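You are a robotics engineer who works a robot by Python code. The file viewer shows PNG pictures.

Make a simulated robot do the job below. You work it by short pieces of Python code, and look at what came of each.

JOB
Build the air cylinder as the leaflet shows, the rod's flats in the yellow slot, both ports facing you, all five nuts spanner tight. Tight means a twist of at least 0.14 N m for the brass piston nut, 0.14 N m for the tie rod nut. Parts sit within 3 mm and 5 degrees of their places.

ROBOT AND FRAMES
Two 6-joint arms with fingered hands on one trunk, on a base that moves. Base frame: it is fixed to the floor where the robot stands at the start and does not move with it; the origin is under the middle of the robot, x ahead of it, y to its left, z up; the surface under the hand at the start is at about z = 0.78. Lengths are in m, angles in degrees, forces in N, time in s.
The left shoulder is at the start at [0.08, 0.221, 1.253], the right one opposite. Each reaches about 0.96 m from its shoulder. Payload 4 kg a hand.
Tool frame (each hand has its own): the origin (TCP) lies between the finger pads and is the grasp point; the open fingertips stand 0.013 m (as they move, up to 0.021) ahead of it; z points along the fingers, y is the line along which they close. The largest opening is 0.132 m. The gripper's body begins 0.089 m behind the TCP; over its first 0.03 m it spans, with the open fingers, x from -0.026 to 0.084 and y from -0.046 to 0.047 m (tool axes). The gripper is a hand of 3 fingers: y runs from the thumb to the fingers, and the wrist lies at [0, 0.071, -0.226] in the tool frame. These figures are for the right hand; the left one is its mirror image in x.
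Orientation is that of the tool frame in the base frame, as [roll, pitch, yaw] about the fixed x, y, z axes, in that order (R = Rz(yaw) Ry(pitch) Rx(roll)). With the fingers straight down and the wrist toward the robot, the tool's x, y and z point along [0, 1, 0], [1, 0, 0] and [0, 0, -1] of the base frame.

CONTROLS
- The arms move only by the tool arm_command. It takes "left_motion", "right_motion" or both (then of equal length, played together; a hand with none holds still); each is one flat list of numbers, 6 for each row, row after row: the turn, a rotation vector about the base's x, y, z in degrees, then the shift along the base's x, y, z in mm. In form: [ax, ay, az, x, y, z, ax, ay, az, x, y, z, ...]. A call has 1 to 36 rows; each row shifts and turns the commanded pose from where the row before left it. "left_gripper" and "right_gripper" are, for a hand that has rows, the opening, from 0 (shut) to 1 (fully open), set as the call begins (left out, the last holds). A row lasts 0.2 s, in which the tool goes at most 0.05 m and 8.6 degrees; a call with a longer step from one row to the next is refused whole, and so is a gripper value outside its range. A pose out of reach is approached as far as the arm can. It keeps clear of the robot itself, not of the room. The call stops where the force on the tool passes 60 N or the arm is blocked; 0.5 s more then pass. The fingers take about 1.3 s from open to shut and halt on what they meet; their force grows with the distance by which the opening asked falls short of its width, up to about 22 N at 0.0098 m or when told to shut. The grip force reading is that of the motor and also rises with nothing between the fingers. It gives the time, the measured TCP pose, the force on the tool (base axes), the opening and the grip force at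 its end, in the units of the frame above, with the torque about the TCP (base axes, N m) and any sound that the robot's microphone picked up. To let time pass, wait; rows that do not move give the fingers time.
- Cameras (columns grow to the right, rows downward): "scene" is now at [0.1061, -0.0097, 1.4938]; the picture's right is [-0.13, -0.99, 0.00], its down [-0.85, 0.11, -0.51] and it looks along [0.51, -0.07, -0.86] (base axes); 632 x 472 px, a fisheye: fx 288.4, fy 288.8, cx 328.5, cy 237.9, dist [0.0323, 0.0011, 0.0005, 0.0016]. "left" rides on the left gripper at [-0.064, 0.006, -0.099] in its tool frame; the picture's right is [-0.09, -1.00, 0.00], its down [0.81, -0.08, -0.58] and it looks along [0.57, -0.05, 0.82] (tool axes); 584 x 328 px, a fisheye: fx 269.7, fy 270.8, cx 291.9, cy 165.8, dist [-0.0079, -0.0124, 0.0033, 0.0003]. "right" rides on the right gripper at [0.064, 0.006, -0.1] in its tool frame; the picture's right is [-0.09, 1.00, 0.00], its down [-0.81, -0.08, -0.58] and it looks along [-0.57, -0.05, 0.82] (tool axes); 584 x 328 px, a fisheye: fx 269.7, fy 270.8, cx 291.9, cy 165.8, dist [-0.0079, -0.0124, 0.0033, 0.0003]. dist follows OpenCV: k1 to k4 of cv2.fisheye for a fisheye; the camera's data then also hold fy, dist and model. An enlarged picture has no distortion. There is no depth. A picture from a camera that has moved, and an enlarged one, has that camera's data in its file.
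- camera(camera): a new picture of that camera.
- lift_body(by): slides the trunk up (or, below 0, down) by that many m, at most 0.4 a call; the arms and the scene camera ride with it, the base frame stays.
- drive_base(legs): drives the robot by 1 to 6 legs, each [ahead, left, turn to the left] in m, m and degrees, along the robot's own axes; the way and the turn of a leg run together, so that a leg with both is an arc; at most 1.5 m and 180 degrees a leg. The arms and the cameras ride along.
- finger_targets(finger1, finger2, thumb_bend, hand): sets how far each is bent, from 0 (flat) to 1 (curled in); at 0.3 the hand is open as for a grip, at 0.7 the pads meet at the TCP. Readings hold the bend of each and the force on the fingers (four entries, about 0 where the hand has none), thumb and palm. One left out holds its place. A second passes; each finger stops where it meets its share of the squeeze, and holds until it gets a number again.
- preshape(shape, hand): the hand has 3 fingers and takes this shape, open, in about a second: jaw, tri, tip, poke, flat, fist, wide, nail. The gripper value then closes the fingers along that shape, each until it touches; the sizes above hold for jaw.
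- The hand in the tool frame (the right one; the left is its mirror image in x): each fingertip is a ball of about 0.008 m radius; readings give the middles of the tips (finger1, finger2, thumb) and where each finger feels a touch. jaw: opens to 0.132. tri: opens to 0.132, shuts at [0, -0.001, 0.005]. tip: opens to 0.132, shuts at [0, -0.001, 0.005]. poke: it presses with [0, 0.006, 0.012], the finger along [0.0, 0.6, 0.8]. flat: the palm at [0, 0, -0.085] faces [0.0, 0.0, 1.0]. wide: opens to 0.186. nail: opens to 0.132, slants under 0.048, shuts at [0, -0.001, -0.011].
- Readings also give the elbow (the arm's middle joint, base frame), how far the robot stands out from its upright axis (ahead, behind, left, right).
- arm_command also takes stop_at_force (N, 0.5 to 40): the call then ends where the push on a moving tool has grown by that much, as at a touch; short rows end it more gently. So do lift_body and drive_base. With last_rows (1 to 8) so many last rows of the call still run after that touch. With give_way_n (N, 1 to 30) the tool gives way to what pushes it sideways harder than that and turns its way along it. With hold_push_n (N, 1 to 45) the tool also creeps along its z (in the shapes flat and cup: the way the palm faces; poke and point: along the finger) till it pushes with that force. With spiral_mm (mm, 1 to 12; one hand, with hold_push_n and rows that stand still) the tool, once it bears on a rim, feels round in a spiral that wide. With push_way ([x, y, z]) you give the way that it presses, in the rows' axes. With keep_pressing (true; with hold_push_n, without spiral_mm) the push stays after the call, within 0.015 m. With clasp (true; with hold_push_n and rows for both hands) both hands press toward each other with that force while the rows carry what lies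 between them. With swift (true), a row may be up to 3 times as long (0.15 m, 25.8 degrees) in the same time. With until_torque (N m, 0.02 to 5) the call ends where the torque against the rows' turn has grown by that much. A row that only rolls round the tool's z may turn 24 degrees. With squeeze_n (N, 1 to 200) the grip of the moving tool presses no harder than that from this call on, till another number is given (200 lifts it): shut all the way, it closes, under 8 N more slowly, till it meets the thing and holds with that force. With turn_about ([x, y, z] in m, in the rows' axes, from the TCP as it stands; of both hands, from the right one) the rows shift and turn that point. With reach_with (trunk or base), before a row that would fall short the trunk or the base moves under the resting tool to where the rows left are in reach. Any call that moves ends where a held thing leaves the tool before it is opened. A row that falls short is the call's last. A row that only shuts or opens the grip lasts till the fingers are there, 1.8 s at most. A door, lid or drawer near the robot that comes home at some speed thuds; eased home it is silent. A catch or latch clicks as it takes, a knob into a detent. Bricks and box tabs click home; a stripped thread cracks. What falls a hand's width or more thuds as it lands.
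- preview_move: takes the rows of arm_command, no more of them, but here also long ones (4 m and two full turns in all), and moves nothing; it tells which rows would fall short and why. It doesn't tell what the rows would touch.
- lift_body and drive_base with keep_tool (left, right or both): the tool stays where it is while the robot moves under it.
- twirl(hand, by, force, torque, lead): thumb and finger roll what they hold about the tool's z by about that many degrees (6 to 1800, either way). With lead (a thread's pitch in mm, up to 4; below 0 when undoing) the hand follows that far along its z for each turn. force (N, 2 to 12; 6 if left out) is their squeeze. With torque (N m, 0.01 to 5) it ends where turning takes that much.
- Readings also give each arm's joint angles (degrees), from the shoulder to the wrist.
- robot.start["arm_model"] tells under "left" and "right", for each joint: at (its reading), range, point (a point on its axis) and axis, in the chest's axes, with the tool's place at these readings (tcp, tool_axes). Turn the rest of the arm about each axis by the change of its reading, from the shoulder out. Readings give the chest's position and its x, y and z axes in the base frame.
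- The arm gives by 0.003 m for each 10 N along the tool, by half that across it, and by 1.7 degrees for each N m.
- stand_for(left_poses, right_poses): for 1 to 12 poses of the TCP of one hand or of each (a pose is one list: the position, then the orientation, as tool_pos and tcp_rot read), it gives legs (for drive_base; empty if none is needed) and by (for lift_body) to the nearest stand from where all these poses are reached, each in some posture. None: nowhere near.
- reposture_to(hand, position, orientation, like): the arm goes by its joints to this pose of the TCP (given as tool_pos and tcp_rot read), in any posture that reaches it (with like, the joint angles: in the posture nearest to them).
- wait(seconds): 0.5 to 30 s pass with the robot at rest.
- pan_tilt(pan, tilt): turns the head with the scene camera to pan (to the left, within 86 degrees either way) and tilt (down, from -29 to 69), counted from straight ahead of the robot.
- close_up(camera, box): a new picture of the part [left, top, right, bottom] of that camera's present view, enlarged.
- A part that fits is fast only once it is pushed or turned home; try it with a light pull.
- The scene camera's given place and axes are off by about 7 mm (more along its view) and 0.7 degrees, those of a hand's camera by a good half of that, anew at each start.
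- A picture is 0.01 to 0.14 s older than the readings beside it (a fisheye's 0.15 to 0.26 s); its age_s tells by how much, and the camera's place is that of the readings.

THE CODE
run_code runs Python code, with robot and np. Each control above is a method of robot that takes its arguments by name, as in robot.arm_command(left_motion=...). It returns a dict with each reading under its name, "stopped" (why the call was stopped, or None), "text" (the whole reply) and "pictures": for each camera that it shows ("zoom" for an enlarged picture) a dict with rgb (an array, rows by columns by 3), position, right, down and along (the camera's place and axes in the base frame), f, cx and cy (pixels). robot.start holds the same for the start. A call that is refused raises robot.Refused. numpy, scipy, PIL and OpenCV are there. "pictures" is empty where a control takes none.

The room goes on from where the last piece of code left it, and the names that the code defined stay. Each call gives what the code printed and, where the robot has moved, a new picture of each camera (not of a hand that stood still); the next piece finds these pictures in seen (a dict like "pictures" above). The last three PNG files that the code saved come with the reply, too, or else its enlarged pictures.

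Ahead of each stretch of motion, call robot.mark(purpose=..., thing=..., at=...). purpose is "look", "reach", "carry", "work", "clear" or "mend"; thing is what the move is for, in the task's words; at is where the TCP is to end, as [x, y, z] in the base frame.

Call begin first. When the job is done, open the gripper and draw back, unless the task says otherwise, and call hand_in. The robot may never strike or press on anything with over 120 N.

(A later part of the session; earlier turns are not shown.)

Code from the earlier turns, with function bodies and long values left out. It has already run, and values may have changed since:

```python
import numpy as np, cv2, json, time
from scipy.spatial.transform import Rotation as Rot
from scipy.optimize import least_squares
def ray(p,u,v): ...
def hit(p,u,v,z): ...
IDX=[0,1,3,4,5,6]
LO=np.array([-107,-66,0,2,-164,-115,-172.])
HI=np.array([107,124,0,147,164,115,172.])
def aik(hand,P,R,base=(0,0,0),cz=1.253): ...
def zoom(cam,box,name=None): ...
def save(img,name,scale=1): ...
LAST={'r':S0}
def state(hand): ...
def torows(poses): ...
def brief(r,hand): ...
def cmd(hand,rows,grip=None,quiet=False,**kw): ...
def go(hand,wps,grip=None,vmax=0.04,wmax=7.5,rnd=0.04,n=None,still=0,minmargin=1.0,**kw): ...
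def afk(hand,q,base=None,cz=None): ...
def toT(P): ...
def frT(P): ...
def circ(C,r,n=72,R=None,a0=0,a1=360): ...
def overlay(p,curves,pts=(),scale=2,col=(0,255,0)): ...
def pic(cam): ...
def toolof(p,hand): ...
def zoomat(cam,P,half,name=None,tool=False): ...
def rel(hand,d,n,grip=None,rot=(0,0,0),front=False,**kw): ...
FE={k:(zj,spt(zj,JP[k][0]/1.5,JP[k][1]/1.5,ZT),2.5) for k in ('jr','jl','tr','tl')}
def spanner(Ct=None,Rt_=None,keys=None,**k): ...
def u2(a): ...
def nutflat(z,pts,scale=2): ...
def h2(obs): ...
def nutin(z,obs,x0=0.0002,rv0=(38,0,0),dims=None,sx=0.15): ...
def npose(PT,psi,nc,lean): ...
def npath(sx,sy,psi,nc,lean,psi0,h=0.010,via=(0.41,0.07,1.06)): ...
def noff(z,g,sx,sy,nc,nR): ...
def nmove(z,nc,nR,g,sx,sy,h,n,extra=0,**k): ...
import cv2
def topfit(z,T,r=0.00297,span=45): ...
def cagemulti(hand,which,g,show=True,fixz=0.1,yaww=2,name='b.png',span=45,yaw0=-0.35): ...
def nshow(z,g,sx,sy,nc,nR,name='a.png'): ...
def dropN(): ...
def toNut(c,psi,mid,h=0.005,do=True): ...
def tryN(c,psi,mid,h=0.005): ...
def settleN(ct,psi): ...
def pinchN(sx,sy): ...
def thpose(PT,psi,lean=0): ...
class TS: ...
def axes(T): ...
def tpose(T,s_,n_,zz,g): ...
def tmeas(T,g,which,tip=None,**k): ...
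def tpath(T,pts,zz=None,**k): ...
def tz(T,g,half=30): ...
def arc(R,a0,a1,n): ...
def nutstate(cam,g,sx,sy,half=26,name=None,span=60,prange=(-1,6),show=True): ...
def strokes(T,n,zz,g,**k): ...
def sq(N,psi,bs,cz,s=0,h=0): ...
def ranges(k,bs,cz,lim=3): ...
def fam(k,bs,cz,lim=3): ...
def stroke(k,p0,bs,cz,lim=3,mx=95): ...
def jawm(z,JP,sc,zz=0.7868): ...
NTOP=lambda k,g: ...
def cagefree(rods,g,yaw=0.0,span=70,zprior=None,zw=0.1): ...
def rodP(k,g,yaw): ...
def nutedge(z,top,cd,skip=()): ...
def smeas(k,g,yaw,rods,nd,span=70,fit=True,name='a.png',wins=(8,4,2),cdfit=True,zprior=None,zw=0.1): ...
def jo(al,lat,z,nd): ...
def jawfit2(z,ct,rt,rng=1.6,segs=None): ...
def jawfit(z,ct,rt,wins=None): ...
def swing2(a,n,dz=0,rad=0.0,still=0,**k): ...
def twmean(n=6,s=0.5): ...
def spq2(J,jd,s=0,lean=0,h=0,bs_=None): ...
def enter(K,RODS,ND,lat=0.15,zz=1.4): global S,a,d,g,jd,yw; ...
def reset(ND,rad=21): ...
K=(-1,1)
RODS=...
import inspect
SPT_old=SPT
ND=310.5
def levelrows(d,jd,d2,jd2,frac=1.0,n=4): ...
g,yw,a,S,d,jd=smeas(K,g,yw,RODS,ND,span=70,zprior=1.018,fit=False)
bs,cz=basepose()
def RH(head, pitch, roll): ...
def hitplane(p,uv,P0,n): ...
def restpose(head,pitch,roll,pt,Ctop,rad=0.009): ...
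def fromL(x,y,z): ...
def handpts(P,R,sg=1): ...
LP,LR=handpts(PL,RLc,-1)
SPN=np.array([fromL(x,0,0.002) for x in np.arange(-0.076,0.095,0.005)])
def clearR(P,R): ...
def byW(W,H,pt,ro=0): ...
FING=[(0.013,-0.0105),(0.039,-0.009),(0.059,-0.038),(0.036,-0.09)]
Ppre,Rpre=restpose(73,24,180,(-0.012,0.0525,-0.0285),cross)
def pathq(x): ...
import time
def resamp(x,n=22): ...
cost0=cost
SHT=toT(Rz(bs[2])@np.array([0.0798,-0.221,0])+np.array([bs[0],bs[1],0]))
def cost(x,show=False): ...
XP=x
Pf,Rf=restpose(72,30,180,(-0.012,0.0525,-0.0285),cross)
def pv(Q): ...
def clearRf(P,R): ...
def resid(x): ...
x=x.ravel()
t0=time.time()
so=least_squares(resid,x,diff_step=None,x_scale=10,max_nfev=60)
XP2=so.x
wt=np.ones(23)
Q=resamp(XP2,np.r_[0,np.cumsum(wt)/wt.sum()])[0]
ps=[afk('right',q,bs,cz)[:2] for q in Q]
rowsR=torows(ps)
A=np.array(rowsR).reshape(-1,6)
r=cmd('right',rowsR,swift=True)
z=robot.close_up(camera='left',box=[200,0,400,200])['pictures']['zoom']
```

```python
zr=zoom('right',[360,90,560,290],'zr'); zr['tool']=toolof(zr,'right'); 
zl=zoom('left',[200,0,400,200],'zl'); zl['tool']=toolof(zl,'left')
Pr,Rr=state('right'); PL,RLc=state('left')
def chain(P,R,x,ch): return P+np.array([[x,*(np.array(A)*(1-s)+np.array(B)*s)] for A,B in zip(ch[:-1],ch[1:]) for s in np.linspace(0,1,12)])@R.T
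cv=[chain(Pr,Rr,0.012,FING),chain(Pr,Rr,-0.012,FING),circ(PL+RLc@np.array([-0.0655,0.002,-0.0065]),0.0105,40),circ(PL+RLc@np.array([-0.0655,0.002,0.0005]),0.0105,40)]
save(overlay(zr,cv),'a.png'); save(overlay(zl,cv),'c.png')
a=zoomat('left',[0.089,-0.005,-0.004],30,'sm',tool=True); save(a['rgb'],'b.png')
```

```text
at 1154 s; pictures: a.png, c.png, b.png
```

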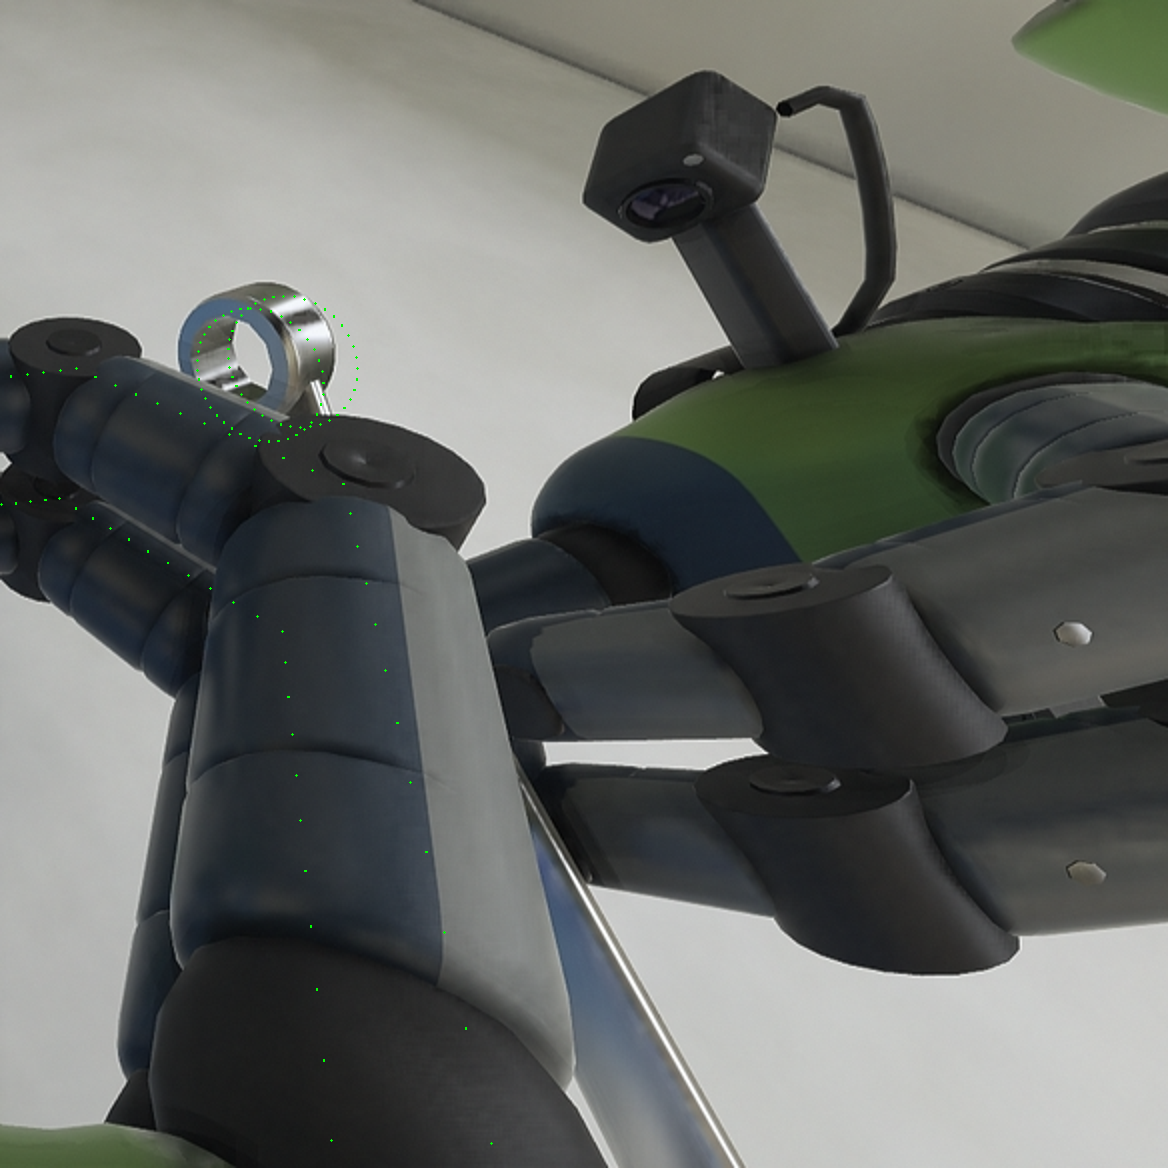

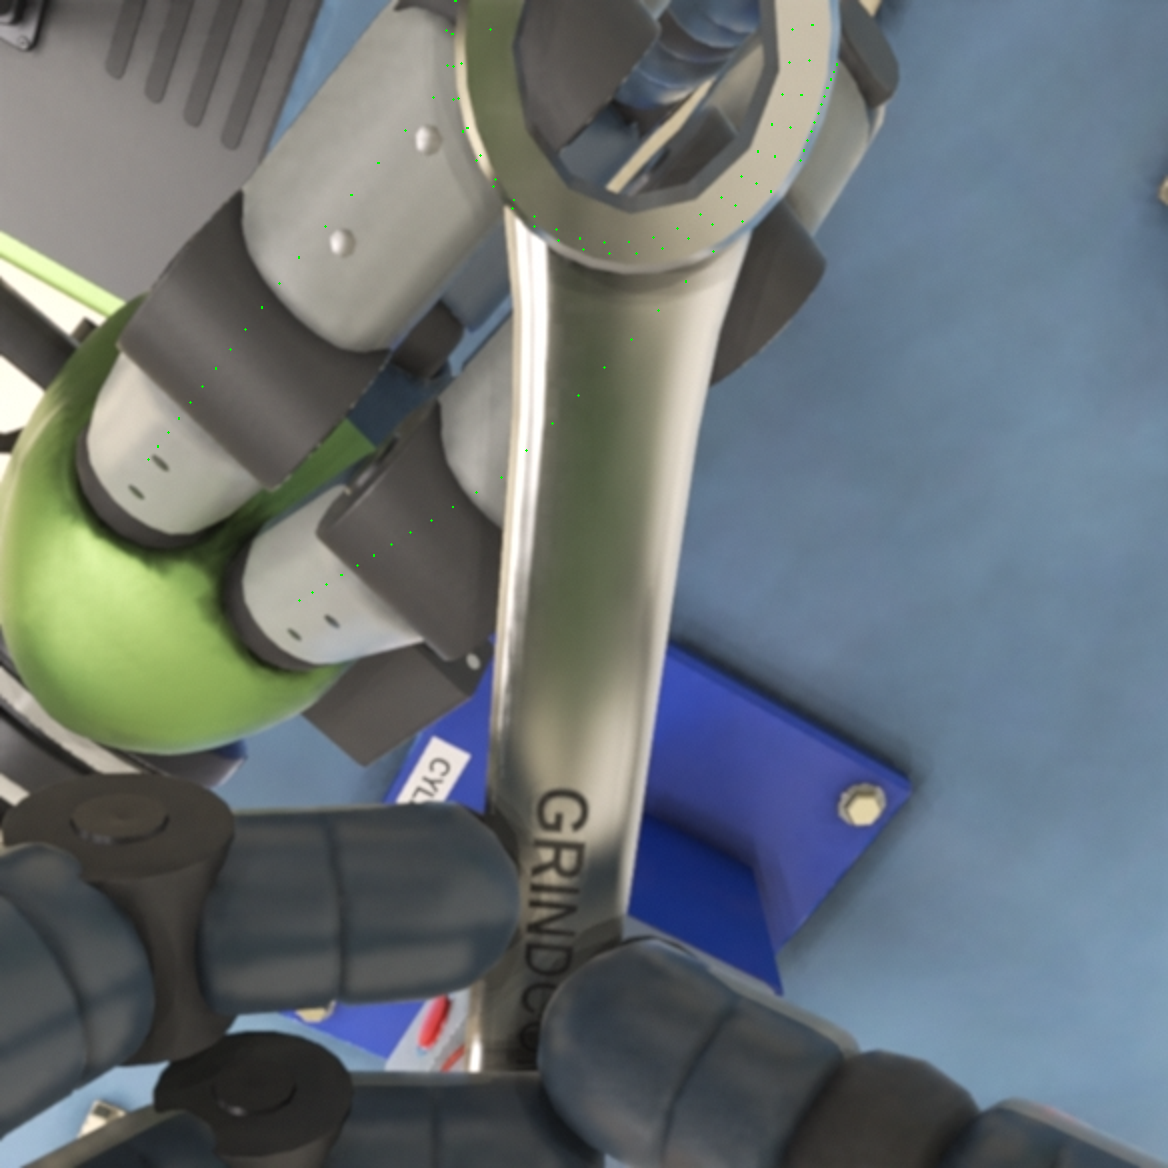

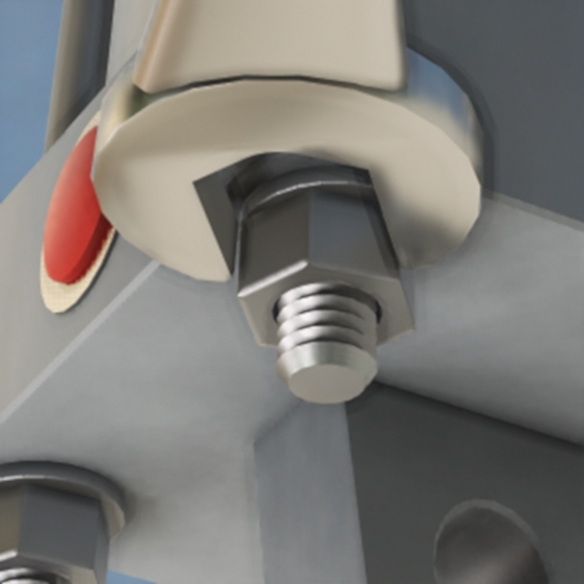

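```python
Sg=(np.array([0.083,-0.0045,-0.0035]),SPT_old[1]@Rot.from_rotvec(np.radians([-2,1.5,0])).as_matrix())
print(list(FE), {k:FE[k][1]*1000 for k in FE})
for ks in (['jr','jl','tr','13','G'],['jr','jl','13','G']):
    ct,rt,a=spanner(Sg[0],Sg[1],keys=ks)
SPT=(np.array(ct),np.array(rt))
g,yw,a,S,d,jd=smeas(K,g,yw,RODS,ND,span=70,zprior=1.018,fit=False)
z=zoomat('scene',frT(rodP(K,g,yw)),6); save(z['rgb'],'c.png')
```

```text
['jr', 'jl', 'tr', 'tl', '13', 'G', 'BE'] {'jr': array([-3.8031, -6.7724,  0.    ]), 'jl': array([-3.7372,  6.7964,  0.    ]), 'tr': array([ 9.7437, -6.9091,  0.    ]), 'tl': array([9.7553, 6.9291, 0.    ]), '13': array([-28.6142,   6.0163,  -0.8   ]), 'G': array([-97.3958,  25.7697,  -0.8   ]), 'BE': array([-62.9316,  16.2684,  -0.8   ])}
{'jr': 0.99, 'jl': 0.92, 'tr': 0.73, '13': 0.99, 'G': 0.61} res 8.1
jaw in tool [82.7 -4.2 -2.1] jaw dir/up in tool [ 0.957 -0.288  0.032] [ 0.043  0.033 -0.999] | bench [ 0.3168 -0.0373  1.0106] dir -49.2 up [-0.015 -0.033  0.999]
{'jr': 0.99, 'jl': 0.92, '13': 0.99, 'G': 0.61} res 5.0
jaw in tool [82.4 -4.3 -2.3] jaw dir/up in tool [ 0.957 -0.289  0.035] [ 0.047  0.033 -0.998] | bench [ 0.3167 -0.037   1.0108] dir -49.1 up [-0.013 -0.037  0.999]
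cage [ 0.3542 -0.0766  1.0171] yaw -0.26 res 0.56
nut dir 311.0 dz -0.3 score 17.7
jaw-nut along,lat,z [-14.6   0.2  -0.9] jd 310.9 up [-0.013 -0.037  0.999]
at 1154 s; pictures: b.png, a.png, c.png
```

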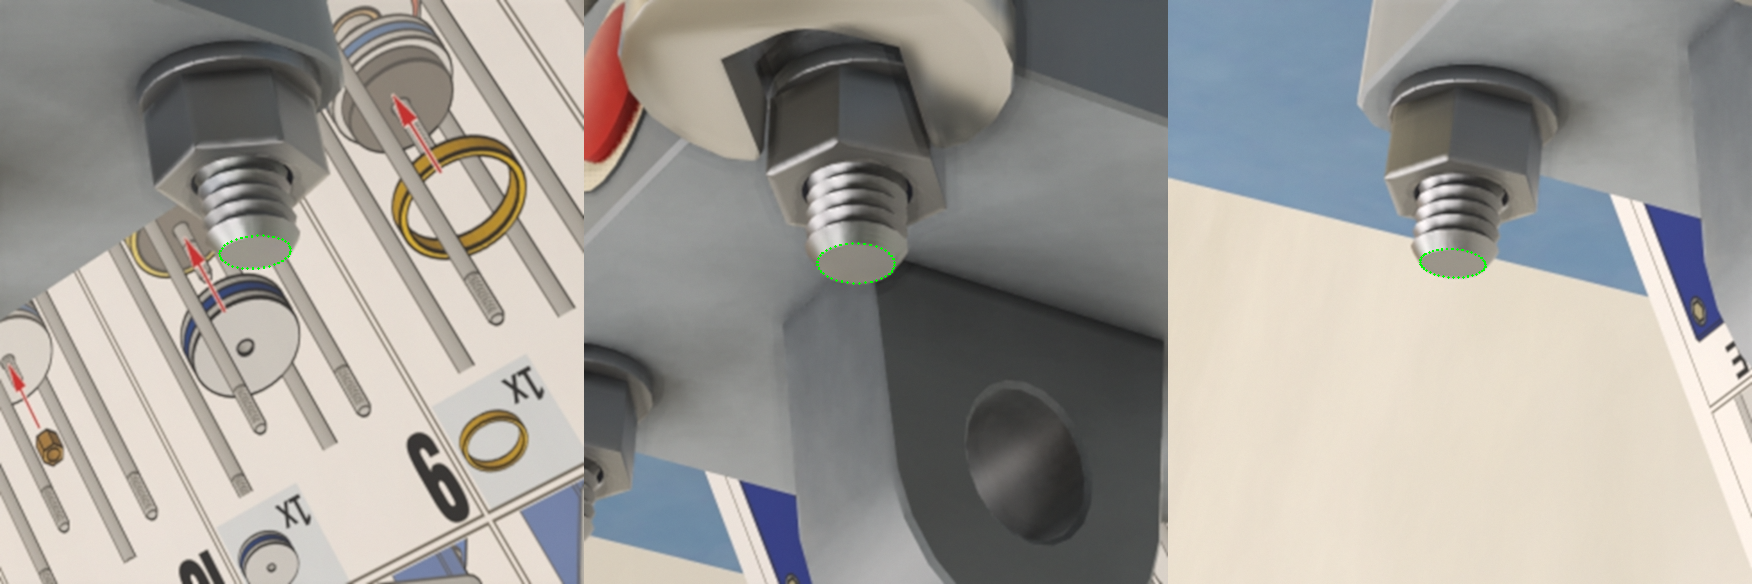

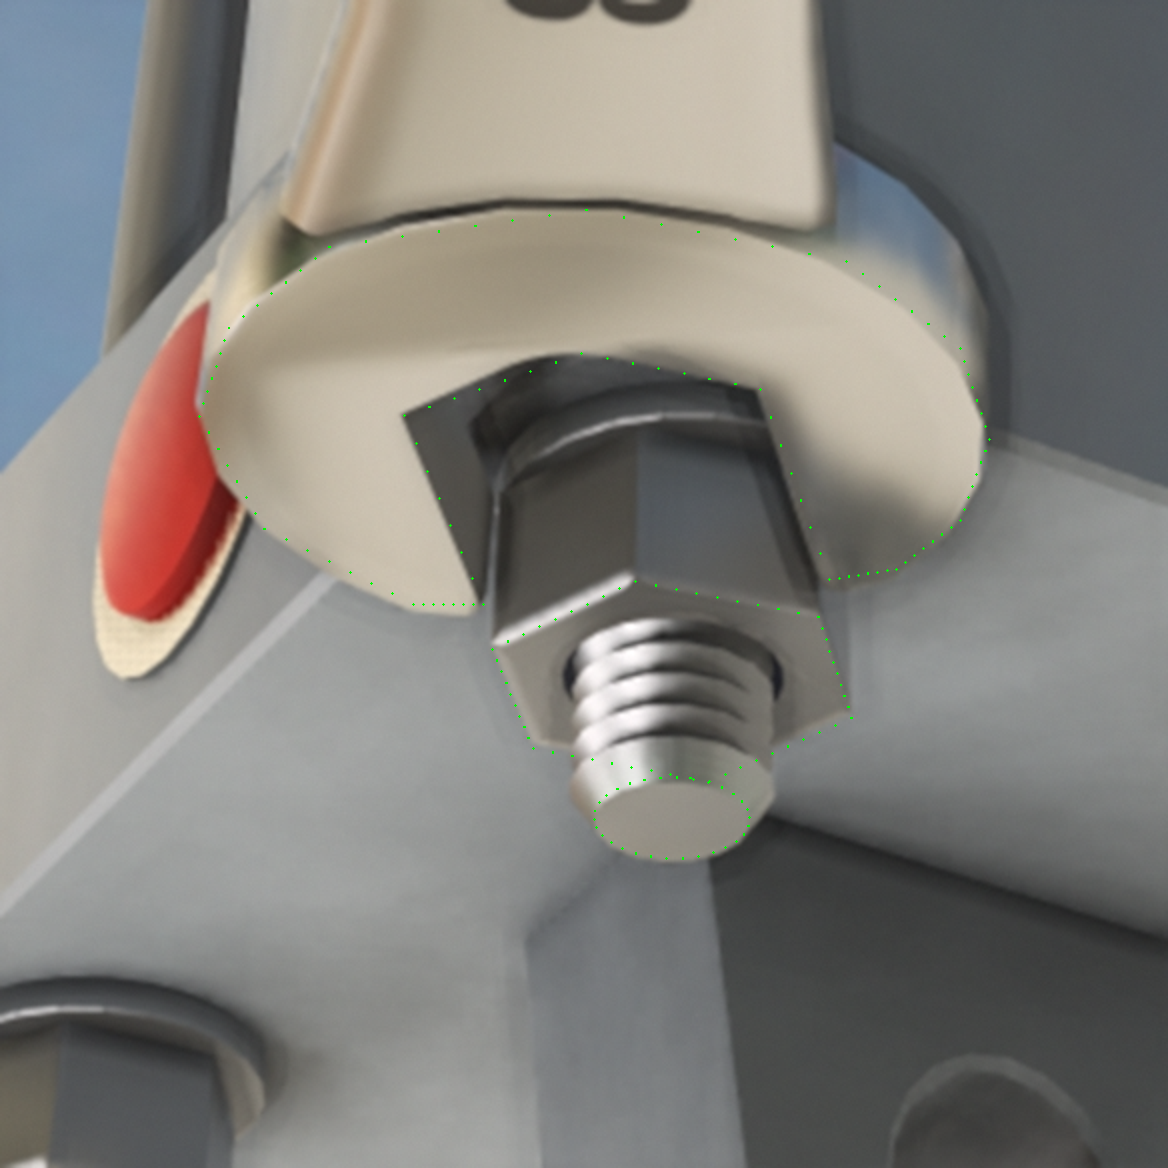

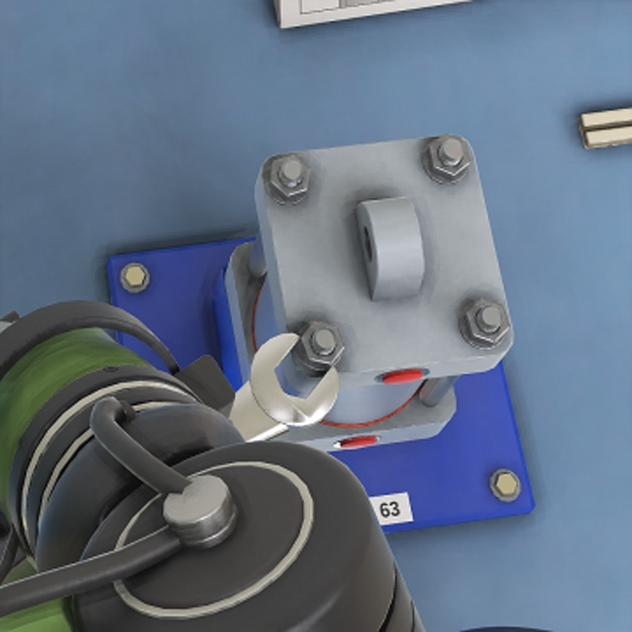

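```python
cross=fromL(-0.041,0.002,0); cross[2]=1.0035
P2,R2=restpose(73,31,180,(-0.012,0.0525,-0.0285),cross)
print(toT(P2),[(np.round(q[IDX]).astype(int).tolist(),int(m)) for q,m in aik('right',P2,R2,bs,cz) if q[5]<0],clearR(P2,R2))
robot.mark(purpose='mend',thing='right fingers as a rest under the spanner',at=P2.tolist())
r=go('right',[(P2,R2)],n=5,stop_at_force=4)
brief(r,'left'); print(r['right_touch'] if 'right_touch' in r else None)
def look2():
    global zr,zl
    zr=zoom('right',[360,90,560,290],'zr'); zr['tool']=toolof(zr,'right'); zl=zoom('left',[200,0,400,200],'zl'); zl['tool']=toolof(zl,'left')
    save(zr['rgb'],'a.png'); save(zl['rgb'],'c.png')
    a=zoomat('left',[0.089,-0.005,-0.004],30,'sm',tool=True); save(a['rgb'],'b.png')
look2()
```

```text
[0.2655 0.1288 0.9642] [([-36, -18, 50, 135, -56, -158], 14)] [ 12   5  52 251  39]
t 1155.4 stopped: None | right pos [0.281, 0.0938, 0.9646] rot [58.9, -0.2, 155.4] F [0.5, 0.3, -0.1] M [0.01, 0.0, -0.01] open 0.0139 grip 0.2 ff [0.0, 0.1, 0.0, 0.0, 0.0, 0.1] q [-35.9, -18.4, 0.0, 50.4, 134.9, -56.7, -157.5]
   > left_touch: [[-0.013, 0.0063, -0.0022], -, [-0.0005, -0.0064, -0.0026]]
   > right joints allow a turn about the tool's z of: [60.0, 0.0]
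   > stops so far: 1
t 1155.4 stopped: None | left pos [0.2821, 0.0025, 1.007] rot [179.6, -1.1, -73.5] F [0.1, 0.9, -0.9] M [-0.05, 0.05, 0.11] open 0.0003 grip 15.6 ff [9.6, 0.0, 0.1, 0.0, 12.0, 0.0] q [-76.7, -11.7, 0.0, 111.8, -40.4, -103.5, -87.6]
   > left_touch: [[-0.013, 0.0063, -0.0022], -, [-0.0005, -0.0064, -0.0026]]
   > right joints allow a turn about the tool's z of: [60.0, 0.0]
   > stops so far: 1
None
at 1155 s; pictures: scene, right, a.png, c.png, b.png
```

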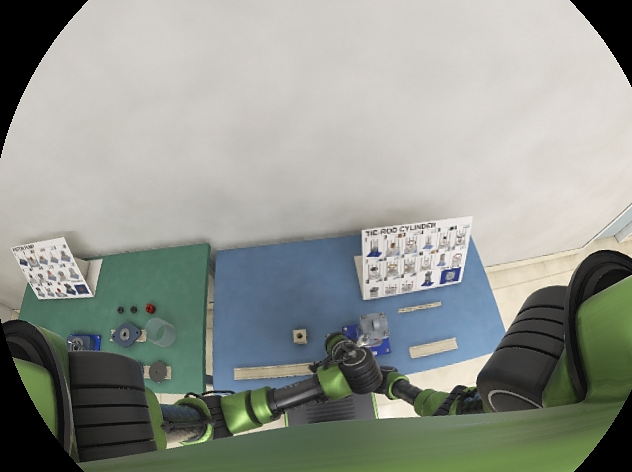

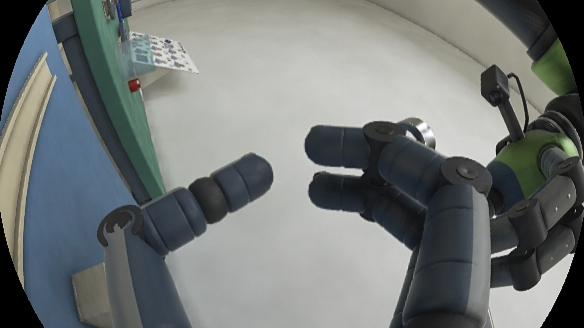

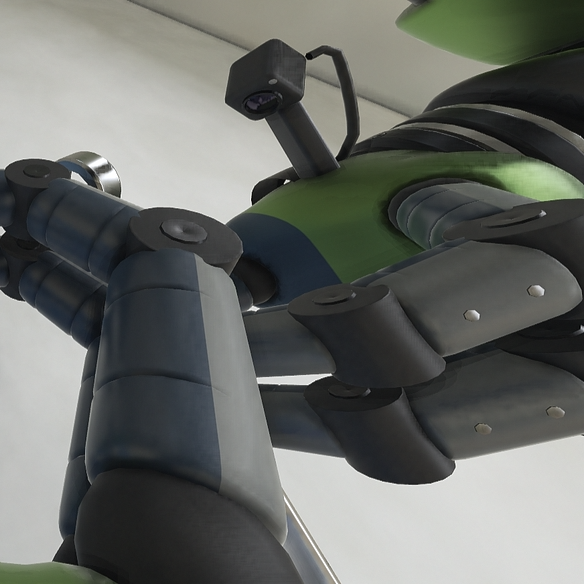

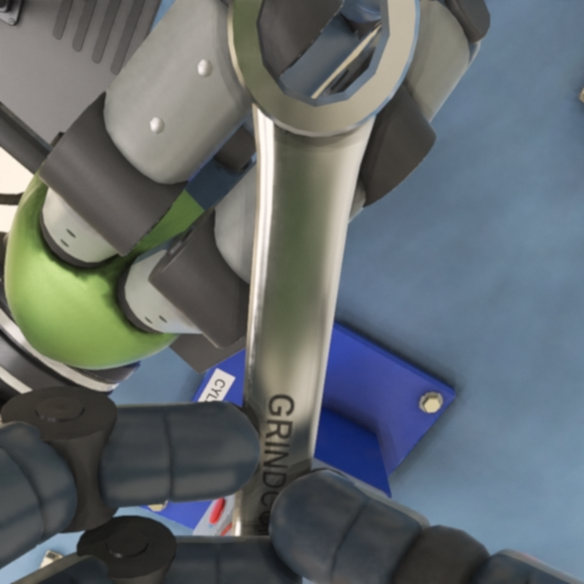

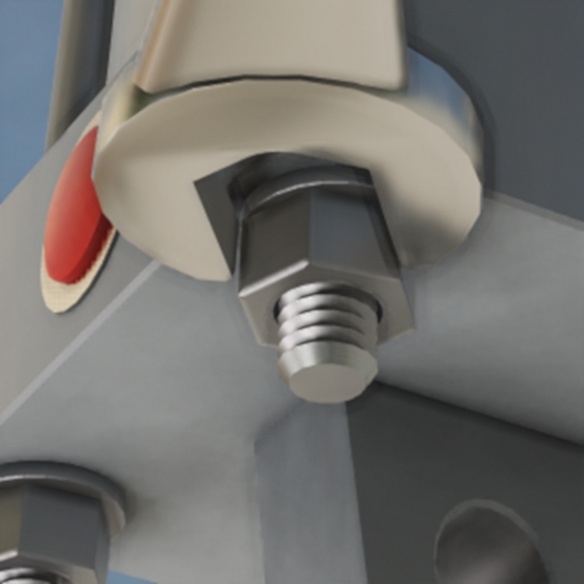

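```python
for k in range(4):
    r=rel('right',[0,0,0.0014],2,quiet=True)
    print(r['clock'],r['right_tool_pos'],r['right_finger forces'],r.get('right_touch'),r['right_force'],'| L',r['left_finger forces'],r['left_tool_pos'])
    if max(r['right_finger forces'])>0.25: break
look2()
```

```text
1156.0 [0.2807, 0.0936, 0.9653] [0.0, 0.1, 0.0, 0.1, 0.0, 0.0] None [0.4, 0.4, 0.3] | L [9.6, 0.0, 0.0, 0.0, 11.9, 0.0] [0.282, 0.0025, 1.007]
1156.9 [0.2792, 0.0938, 0.9679] [0.0, 0.1, 0.1, 0.0, 0.0, 0.0] None [-0.6, 0.9, 0.6] | L [9.6, 0.0, 0.1, 0.0, 11.9, 0.1] [0.282, 0.0025, 1.007]
1157.6 [0.2812, 0.0928, 0.9679] [0.0, 0.1, 0.0, 0.0, 0.0, 0.0] None [-1.0, 0.0, -0.1] | L [9.6, 0.0, 0.0, 0.0, 11.9, 0.1] [0.282, 0.0025, 1.007]
1158.3 [0.2807, 0.0934, 0.9698] [0.0, 0.1, 0.1, 0.0, 0.0, 0.0] None [-0.1, -0.8, 0.9] | L [9.6, 0.0, 0.0, 0.0, 11.9, 0.1] [0.282, 0.0025, 1.007]
at 1158 s; pictures: scene, right, a.png, c.png, b.png
```

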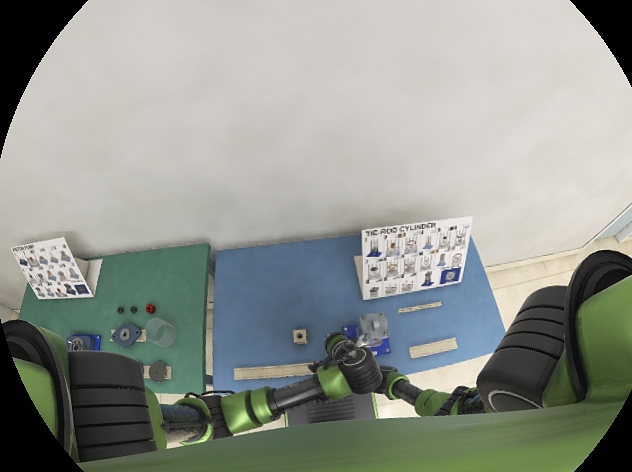

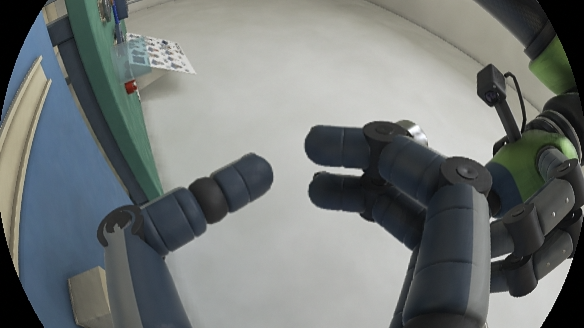

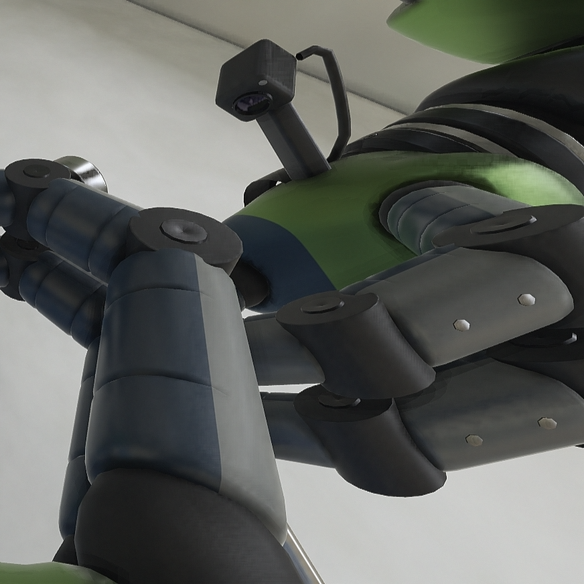

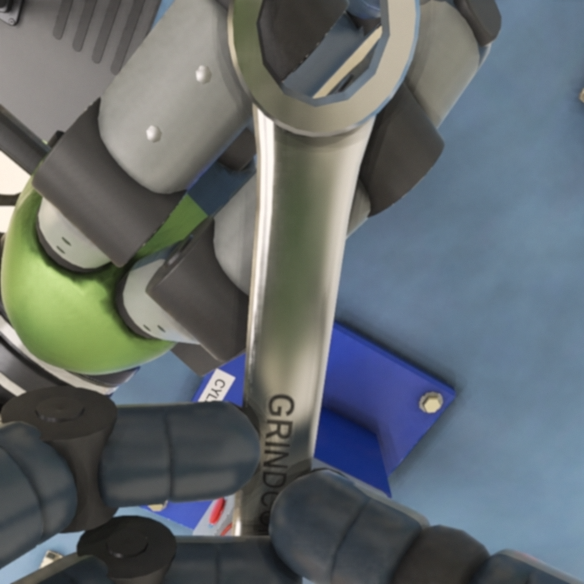

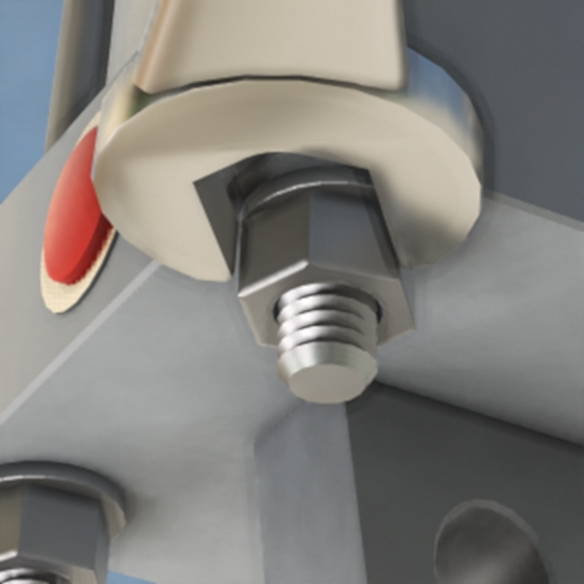

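```python
Pr,Rr=state('right'); print(LAST['r']['right_fingertips'])
cam=np.array(zl['position'])
def at_z(p,uv,z):
    dv=ray(p,*uv) if len(inspect.signature(ray).parameters)==3 else ray(p,uv); c=np.array(p['position']); return c+dv*(z-c[2])/dv[2]
for A,B in (((33,180),(147,291)),((124,265),(223,365))):
    for z in (0.99,1.0,1.005,1.01):
        a_,b_=at_z(zl,A,z),at_z(zl,B,z); print(z,(np.linalg.norm(a_-b_)*1000).round(1),(Rr.T@(a_-Pr)*1000).round(1),(Rr.T@(b_-Pr)*1000).round(1))
# ring: outer width and shank width seen from above
for z in (1.01,1.015,1.02): print(z,np.linalg.norm(at_z(zl,(233,20),z)-at_z(zl,(415,20),z))*1000)
zz=zoom('right',[385,105,445,165],'zz'); save(zz['rgb'],'a.png')
zs=zoomat('scene',frT(cross),25); save(zs['rgb'],'b.png')
```

```text
[[0.0126, 0.0147, -0.0104], [-0.013, 0.0156, -0.0114], [-0.0001, -0.0154, -0.0114]]
0.99 24.6 [ 20.8  58.5 -57.7] [ -3.8  58.8 -58.1]
1.0 22.4 [ 19.8  65.1 -49.4] [ -2.7  65.4 -49.7]
1.005 21.3 [ 19.2  68.4 -45.2] [ -2.1  68.7 -45.5]
1.01 20.2 [ 18.7  71.7 -41. ] [ -1.5  72.  -41.3]
0.99 25.1 [  1.9  58.5 -57.6] [-23.2  59.1 -58.4]
1.0 22.9 [  2.6  65.1 -49.3] [-20.3  65.7 -50. ]
1.005 21.8 [  2.9  68.4 -45.1] [-18.9  69.  -45.8]
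1.01 20.7 [  3.2  71.8 -40.9] [-17.4  72.3 -41.6]
1.01 21.400874014496026
1.015 20.25888500625185
1.02 19.116895998007678
at 1158 s; pictures: a.png, b.png
```

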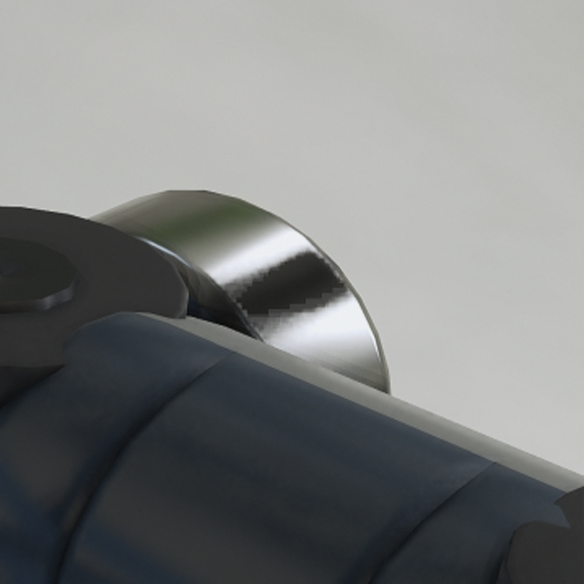

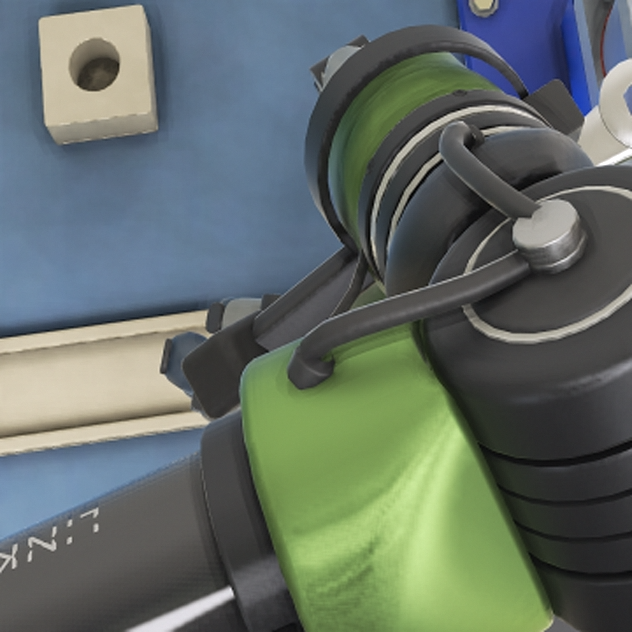

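```python
for k in range(4):
    r=rel('right',[0,0,0.0013],2,quiet=True)
    print(r['clock'],r['right_tool_pos'],r['right_finger forces'],r.get('right_touch'),r['right_force'],'| L',r['left_finger forces'],r['left_tool_pos'])
    if max(r['right_finger forces'])>0.25 or abs(r['left_finger forces'][0]-9.6)>0.4: break
look2()
```

```text
1158.8 [0.2803, 0.0931, 0.9713] [0.0, 0.0, 0.0, 0.1, 0.1, 0.0] None [0.5, 0.2, 1.2] | L [9.6, 0.0, 0.1, 0.0, 11.9, 0.0] [0.282, 0.0025, 1.007]
1159.7 [0.2796, 0.0921, 0.9723] [0.0, 0.0, 0.0, 0.1, 0.0, 0.0] None [-0.1, -0.3, -0.4] | L [9.6, 0.1, 0.0, 0.0, 11.9, 0.0] [0.282, 0.0025, 1.007]
1160.6 [0.2807, 0.0928, 0.9739] [0.1, 0.1, 0.0, 0.0, 0.1, 0.0] None [0.1, 0.7, -0.4] | L [9.6, 0.0, 0.1, 0.1, 11.9, 0.0] [0.282, 0.0025, 1.007]
1161.1 [0.2793, 0.0926, 0.9754] [0.1, 0.1, 0.0, 0.0, 0.1, 0.0] None [-0.8, 0.1, -0.5] | L [9.5, 0.0, 0.0, 0.0, 11.8, 0.0] [0.282, 0.0025, 1.0071]
at 1161 s; pictures: scene, right, a.png, c.png, b.png
```

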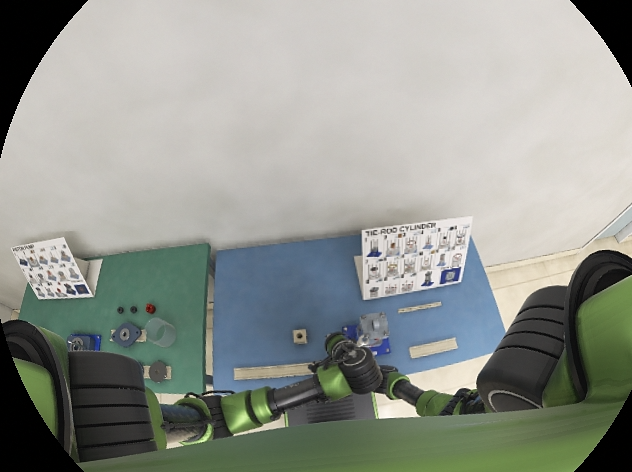

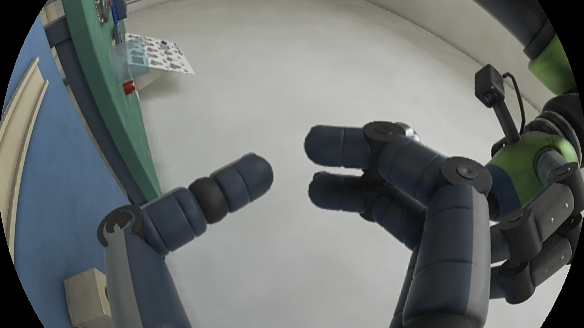

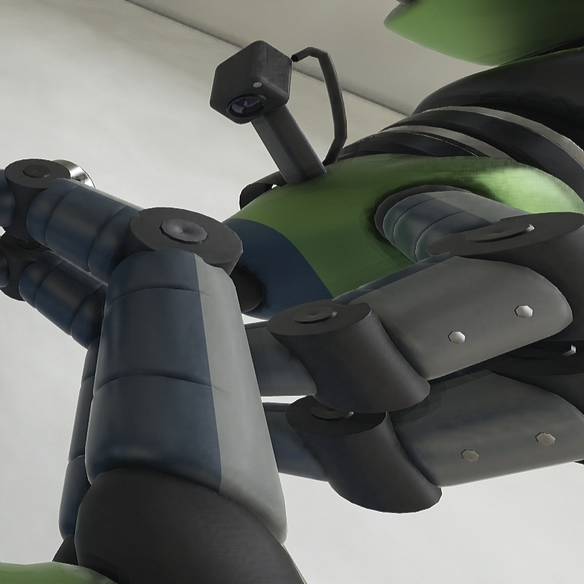

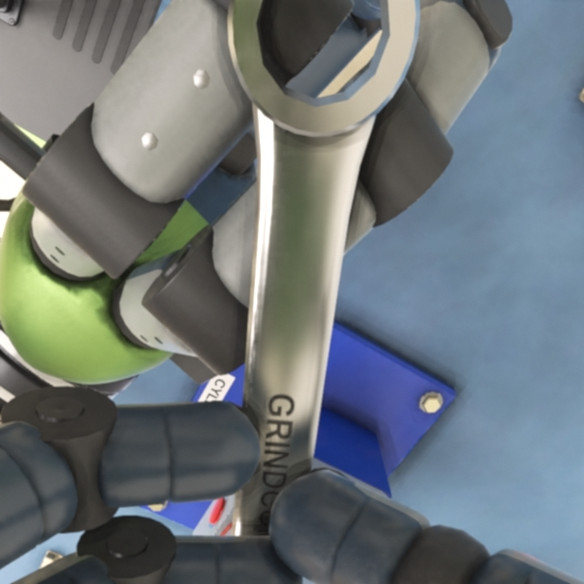

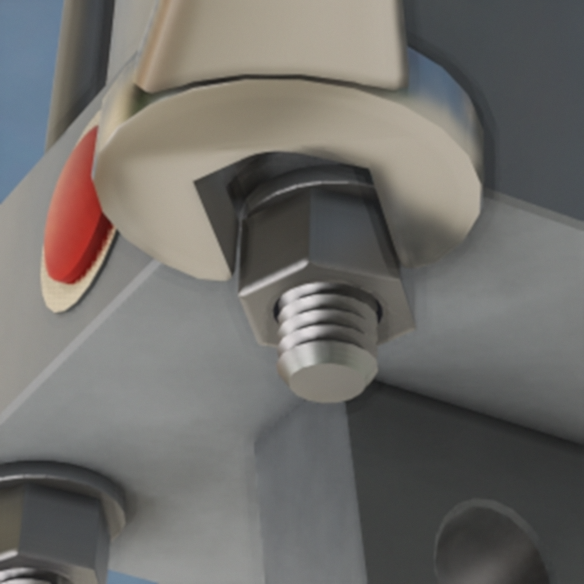

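```python
Pr,Rr=state('right')
for A,B in (((22,195),(141,305)),((115,277),(226,381))):
    for z in (0.995,1.0,1.005):
        a_,b_=hit(zl,*A,z),hit(zl,*B,z); print(z,(np.linalg.norm(a_-b_)*1000).round(1),(Rr.T@(a_-Pr)*1000).round(1),(Rr.T@(b_-Pr)*1000).round(1))
# knuckle axis in the right tool frame, from the right camera's view of the pin heads
for nm,uv in (('j2',(183,230)),('j3',(37,171))):
    for x in (0.021,0.023):
        X=hitplane(zr,uv,Pr+Rr@np.array([x,0,-0.02]),Rr[:,0]); print(nm,(Rr.T@(X-Pr)*1000).round(1),'z',X[2].round(4))
zA=zoom('left',[265,0,365,60],'zA'); zB=zoom('right',[385,105,445,165],'zz'); save(zA['rgb'],'c.png'); save(zB['rgb'],'a.png')
print(LAST['r']['right_fingertips'],LAST['r']['right_bend'])
```

```text
0.995 24.4 [ 19.3  58.  -58. ] [ -5.1  58.1 -58. ]
1.0 23.2 [ 18.8  61.2 -53.7] [ -4.5  61.3 -53.7]
1.005 22.1 [ 18.3  64.5 -49.4] [ -3.8  64.5 -49.4]
0.995 26.5 [  1.1  57.8 -57.5] [-25.4  57.9 -57.7]
1.0 25.2 [  1.4  61.  -53.3] [-23.8  61.2 -53.4]
1.005 24.0 [  1.8  64.3 -49. ] [-22.3  64.4 -49.1]
j2 [ 21.   52.3 -45.8] z 0.9965
j2 [ 23.   50.2 -48.2] z 0.9935
j3 [ 21.   33.9 -19.1] z 0.9946
j3 [ 23.   32.6 -22.8] z 0.9916
[[0.0126, 0.0147, -0.0104], [-0.013, 0.0156, -0.0114], [-0.0001, -0.0154, -0.0114]] [0.72, 0.71, 0.52]
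at 1161 s; pictures: c.png, a.png
```

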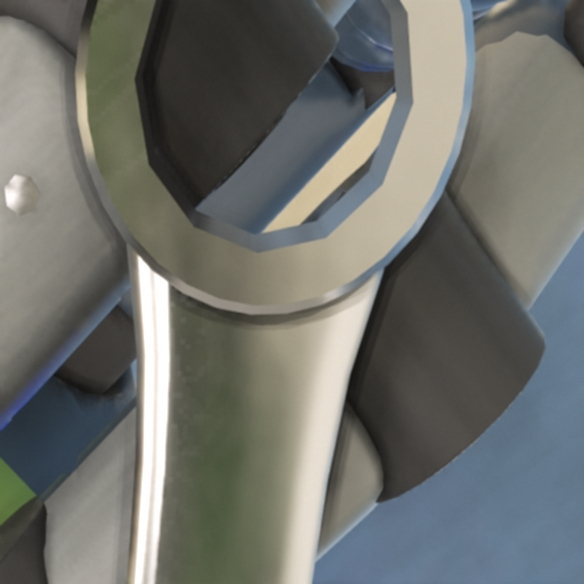

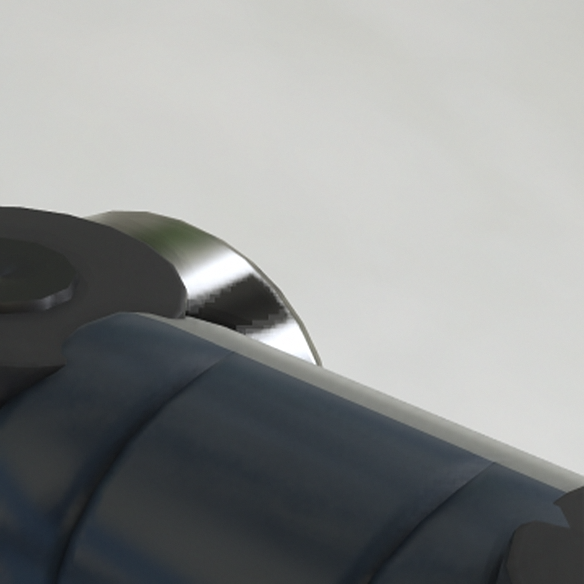

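```python
def shiftof(A,B,box):
    x0,y0,x1,y1=box; t=A['rgb'][y0:y1,x0:x1].astype(np.float32).mean(2); im=B['rgb'][y0-15:y1+15,x0-15:x1+15].astype(np.float32).mean(2)
    m=cv2.matchTemplate(im,t,cv2.TM_CCOEFF_NORMED); _,sc,_,(i,j)=cv2.minMaxLoc(m); return i-15,j-15,round(sc,2)
for k in range(3):
    r=rel('right',[0,0,0.0012],2,quiet=True)
    zA2=zoom('left',[265,0,365,60],'zA')
    sh=shiftof(zA,zA2,(170,260,350,350))
    print(r['clock'],r['right_tool_pos'],r['right_finger forces'],r.get('right_touch'),r['right_force'],'| L',r['left_finger forces'],r['left_tool_pos'],sh)
    if max(r['right_finger forces'])>0.25 or abs(r['left_finger forces'][0]-9.55)>0.3 or abs(sh[0])+abs(sh[1])>=2: break
look2()
```

```text
1161.9 [0.2801, 0.0929, 0.9767] [0.4, 0.8, 0.0, 0.0, 0.0, 0.0] [[0.0111, 0.0436, -0.0143], [-0.0116, 0.0548, -0.0301], None] [0.7, -0.6, -0.9] | L [10.0, 0.0, 0.0, 0.0, 12.3, 0.0] [0.282, 0.0024, 1.0075] (0, 1, 1.0)
at 1162 s; pictures: scene, a.png, c.png, b.png
```

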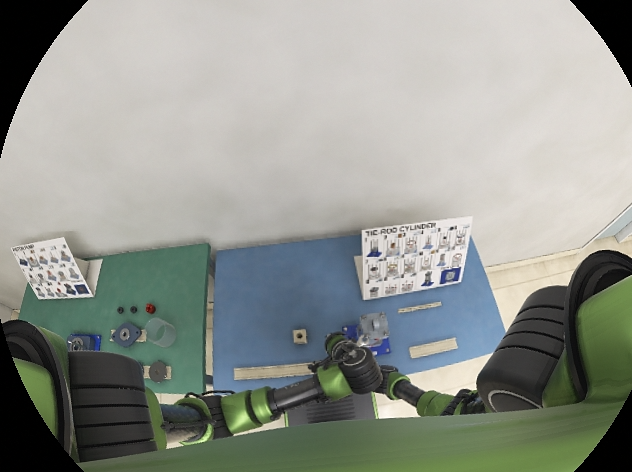

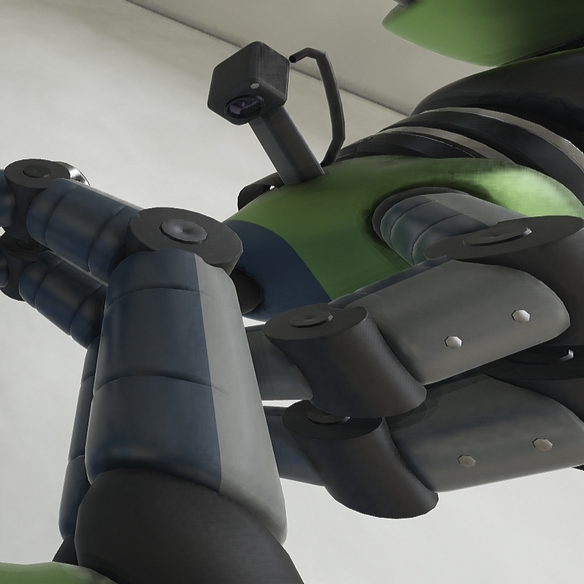

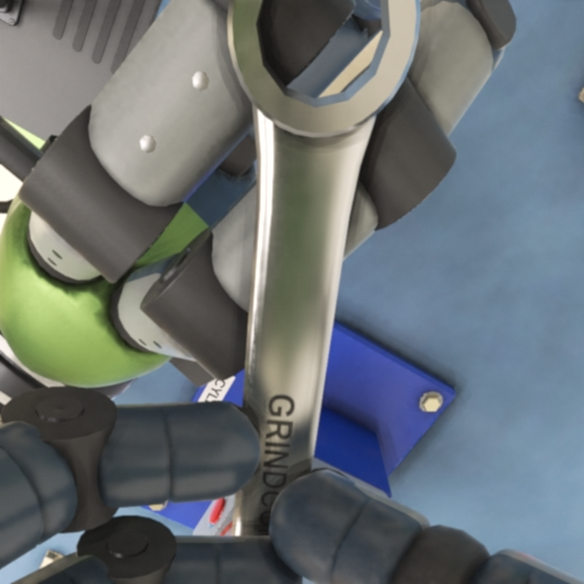

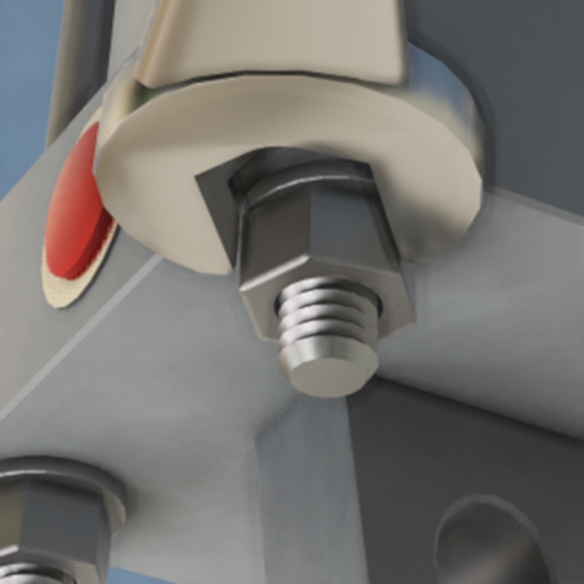

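```python
robot.mark(purpose='mend',thing='grip the spanner anew',at=state('left')[0].tolist())
r=cmd('left',[0.0]*6,grip=0.14)
print(r['left_fingertips'],r['right_finger forces'],r.get('right_touch'))
look2()
```

```text
t 1163.6 stopped: None | left pos [0.2817, 0.0022, 1.0072] rot [179.6, -1.1, -73.7] F [1.0, -0.9, -0.4] M [-0.03, 0.0, 0.01] open 0.0183 grip 0.1 ff [0.1, 0.0, 0.1, 0.0, 0.0, 0.0] q [-76.7, -11.7, 0.0, 111.8, -40.4, -103.5, -87.8]
   > left_mean force: [0.26, 0.26, 0.32]
   > right_mean force: [0.23, -0.12, -0.36]
   > left joints allow a turn about the tool's z of: [80.0, -20.0]
   > stops so far: 1
[[-0.0122, 0.0185, -0.0111], [0.0118, 0.0166, -0.011], [0.0004, -0.0178, -0.012]] [0.1, 0.3, 0.1, 0.1, 0.0, 0.0] None
at 1164 s; pictures: scene, left, a.png, c.png, b.png
```

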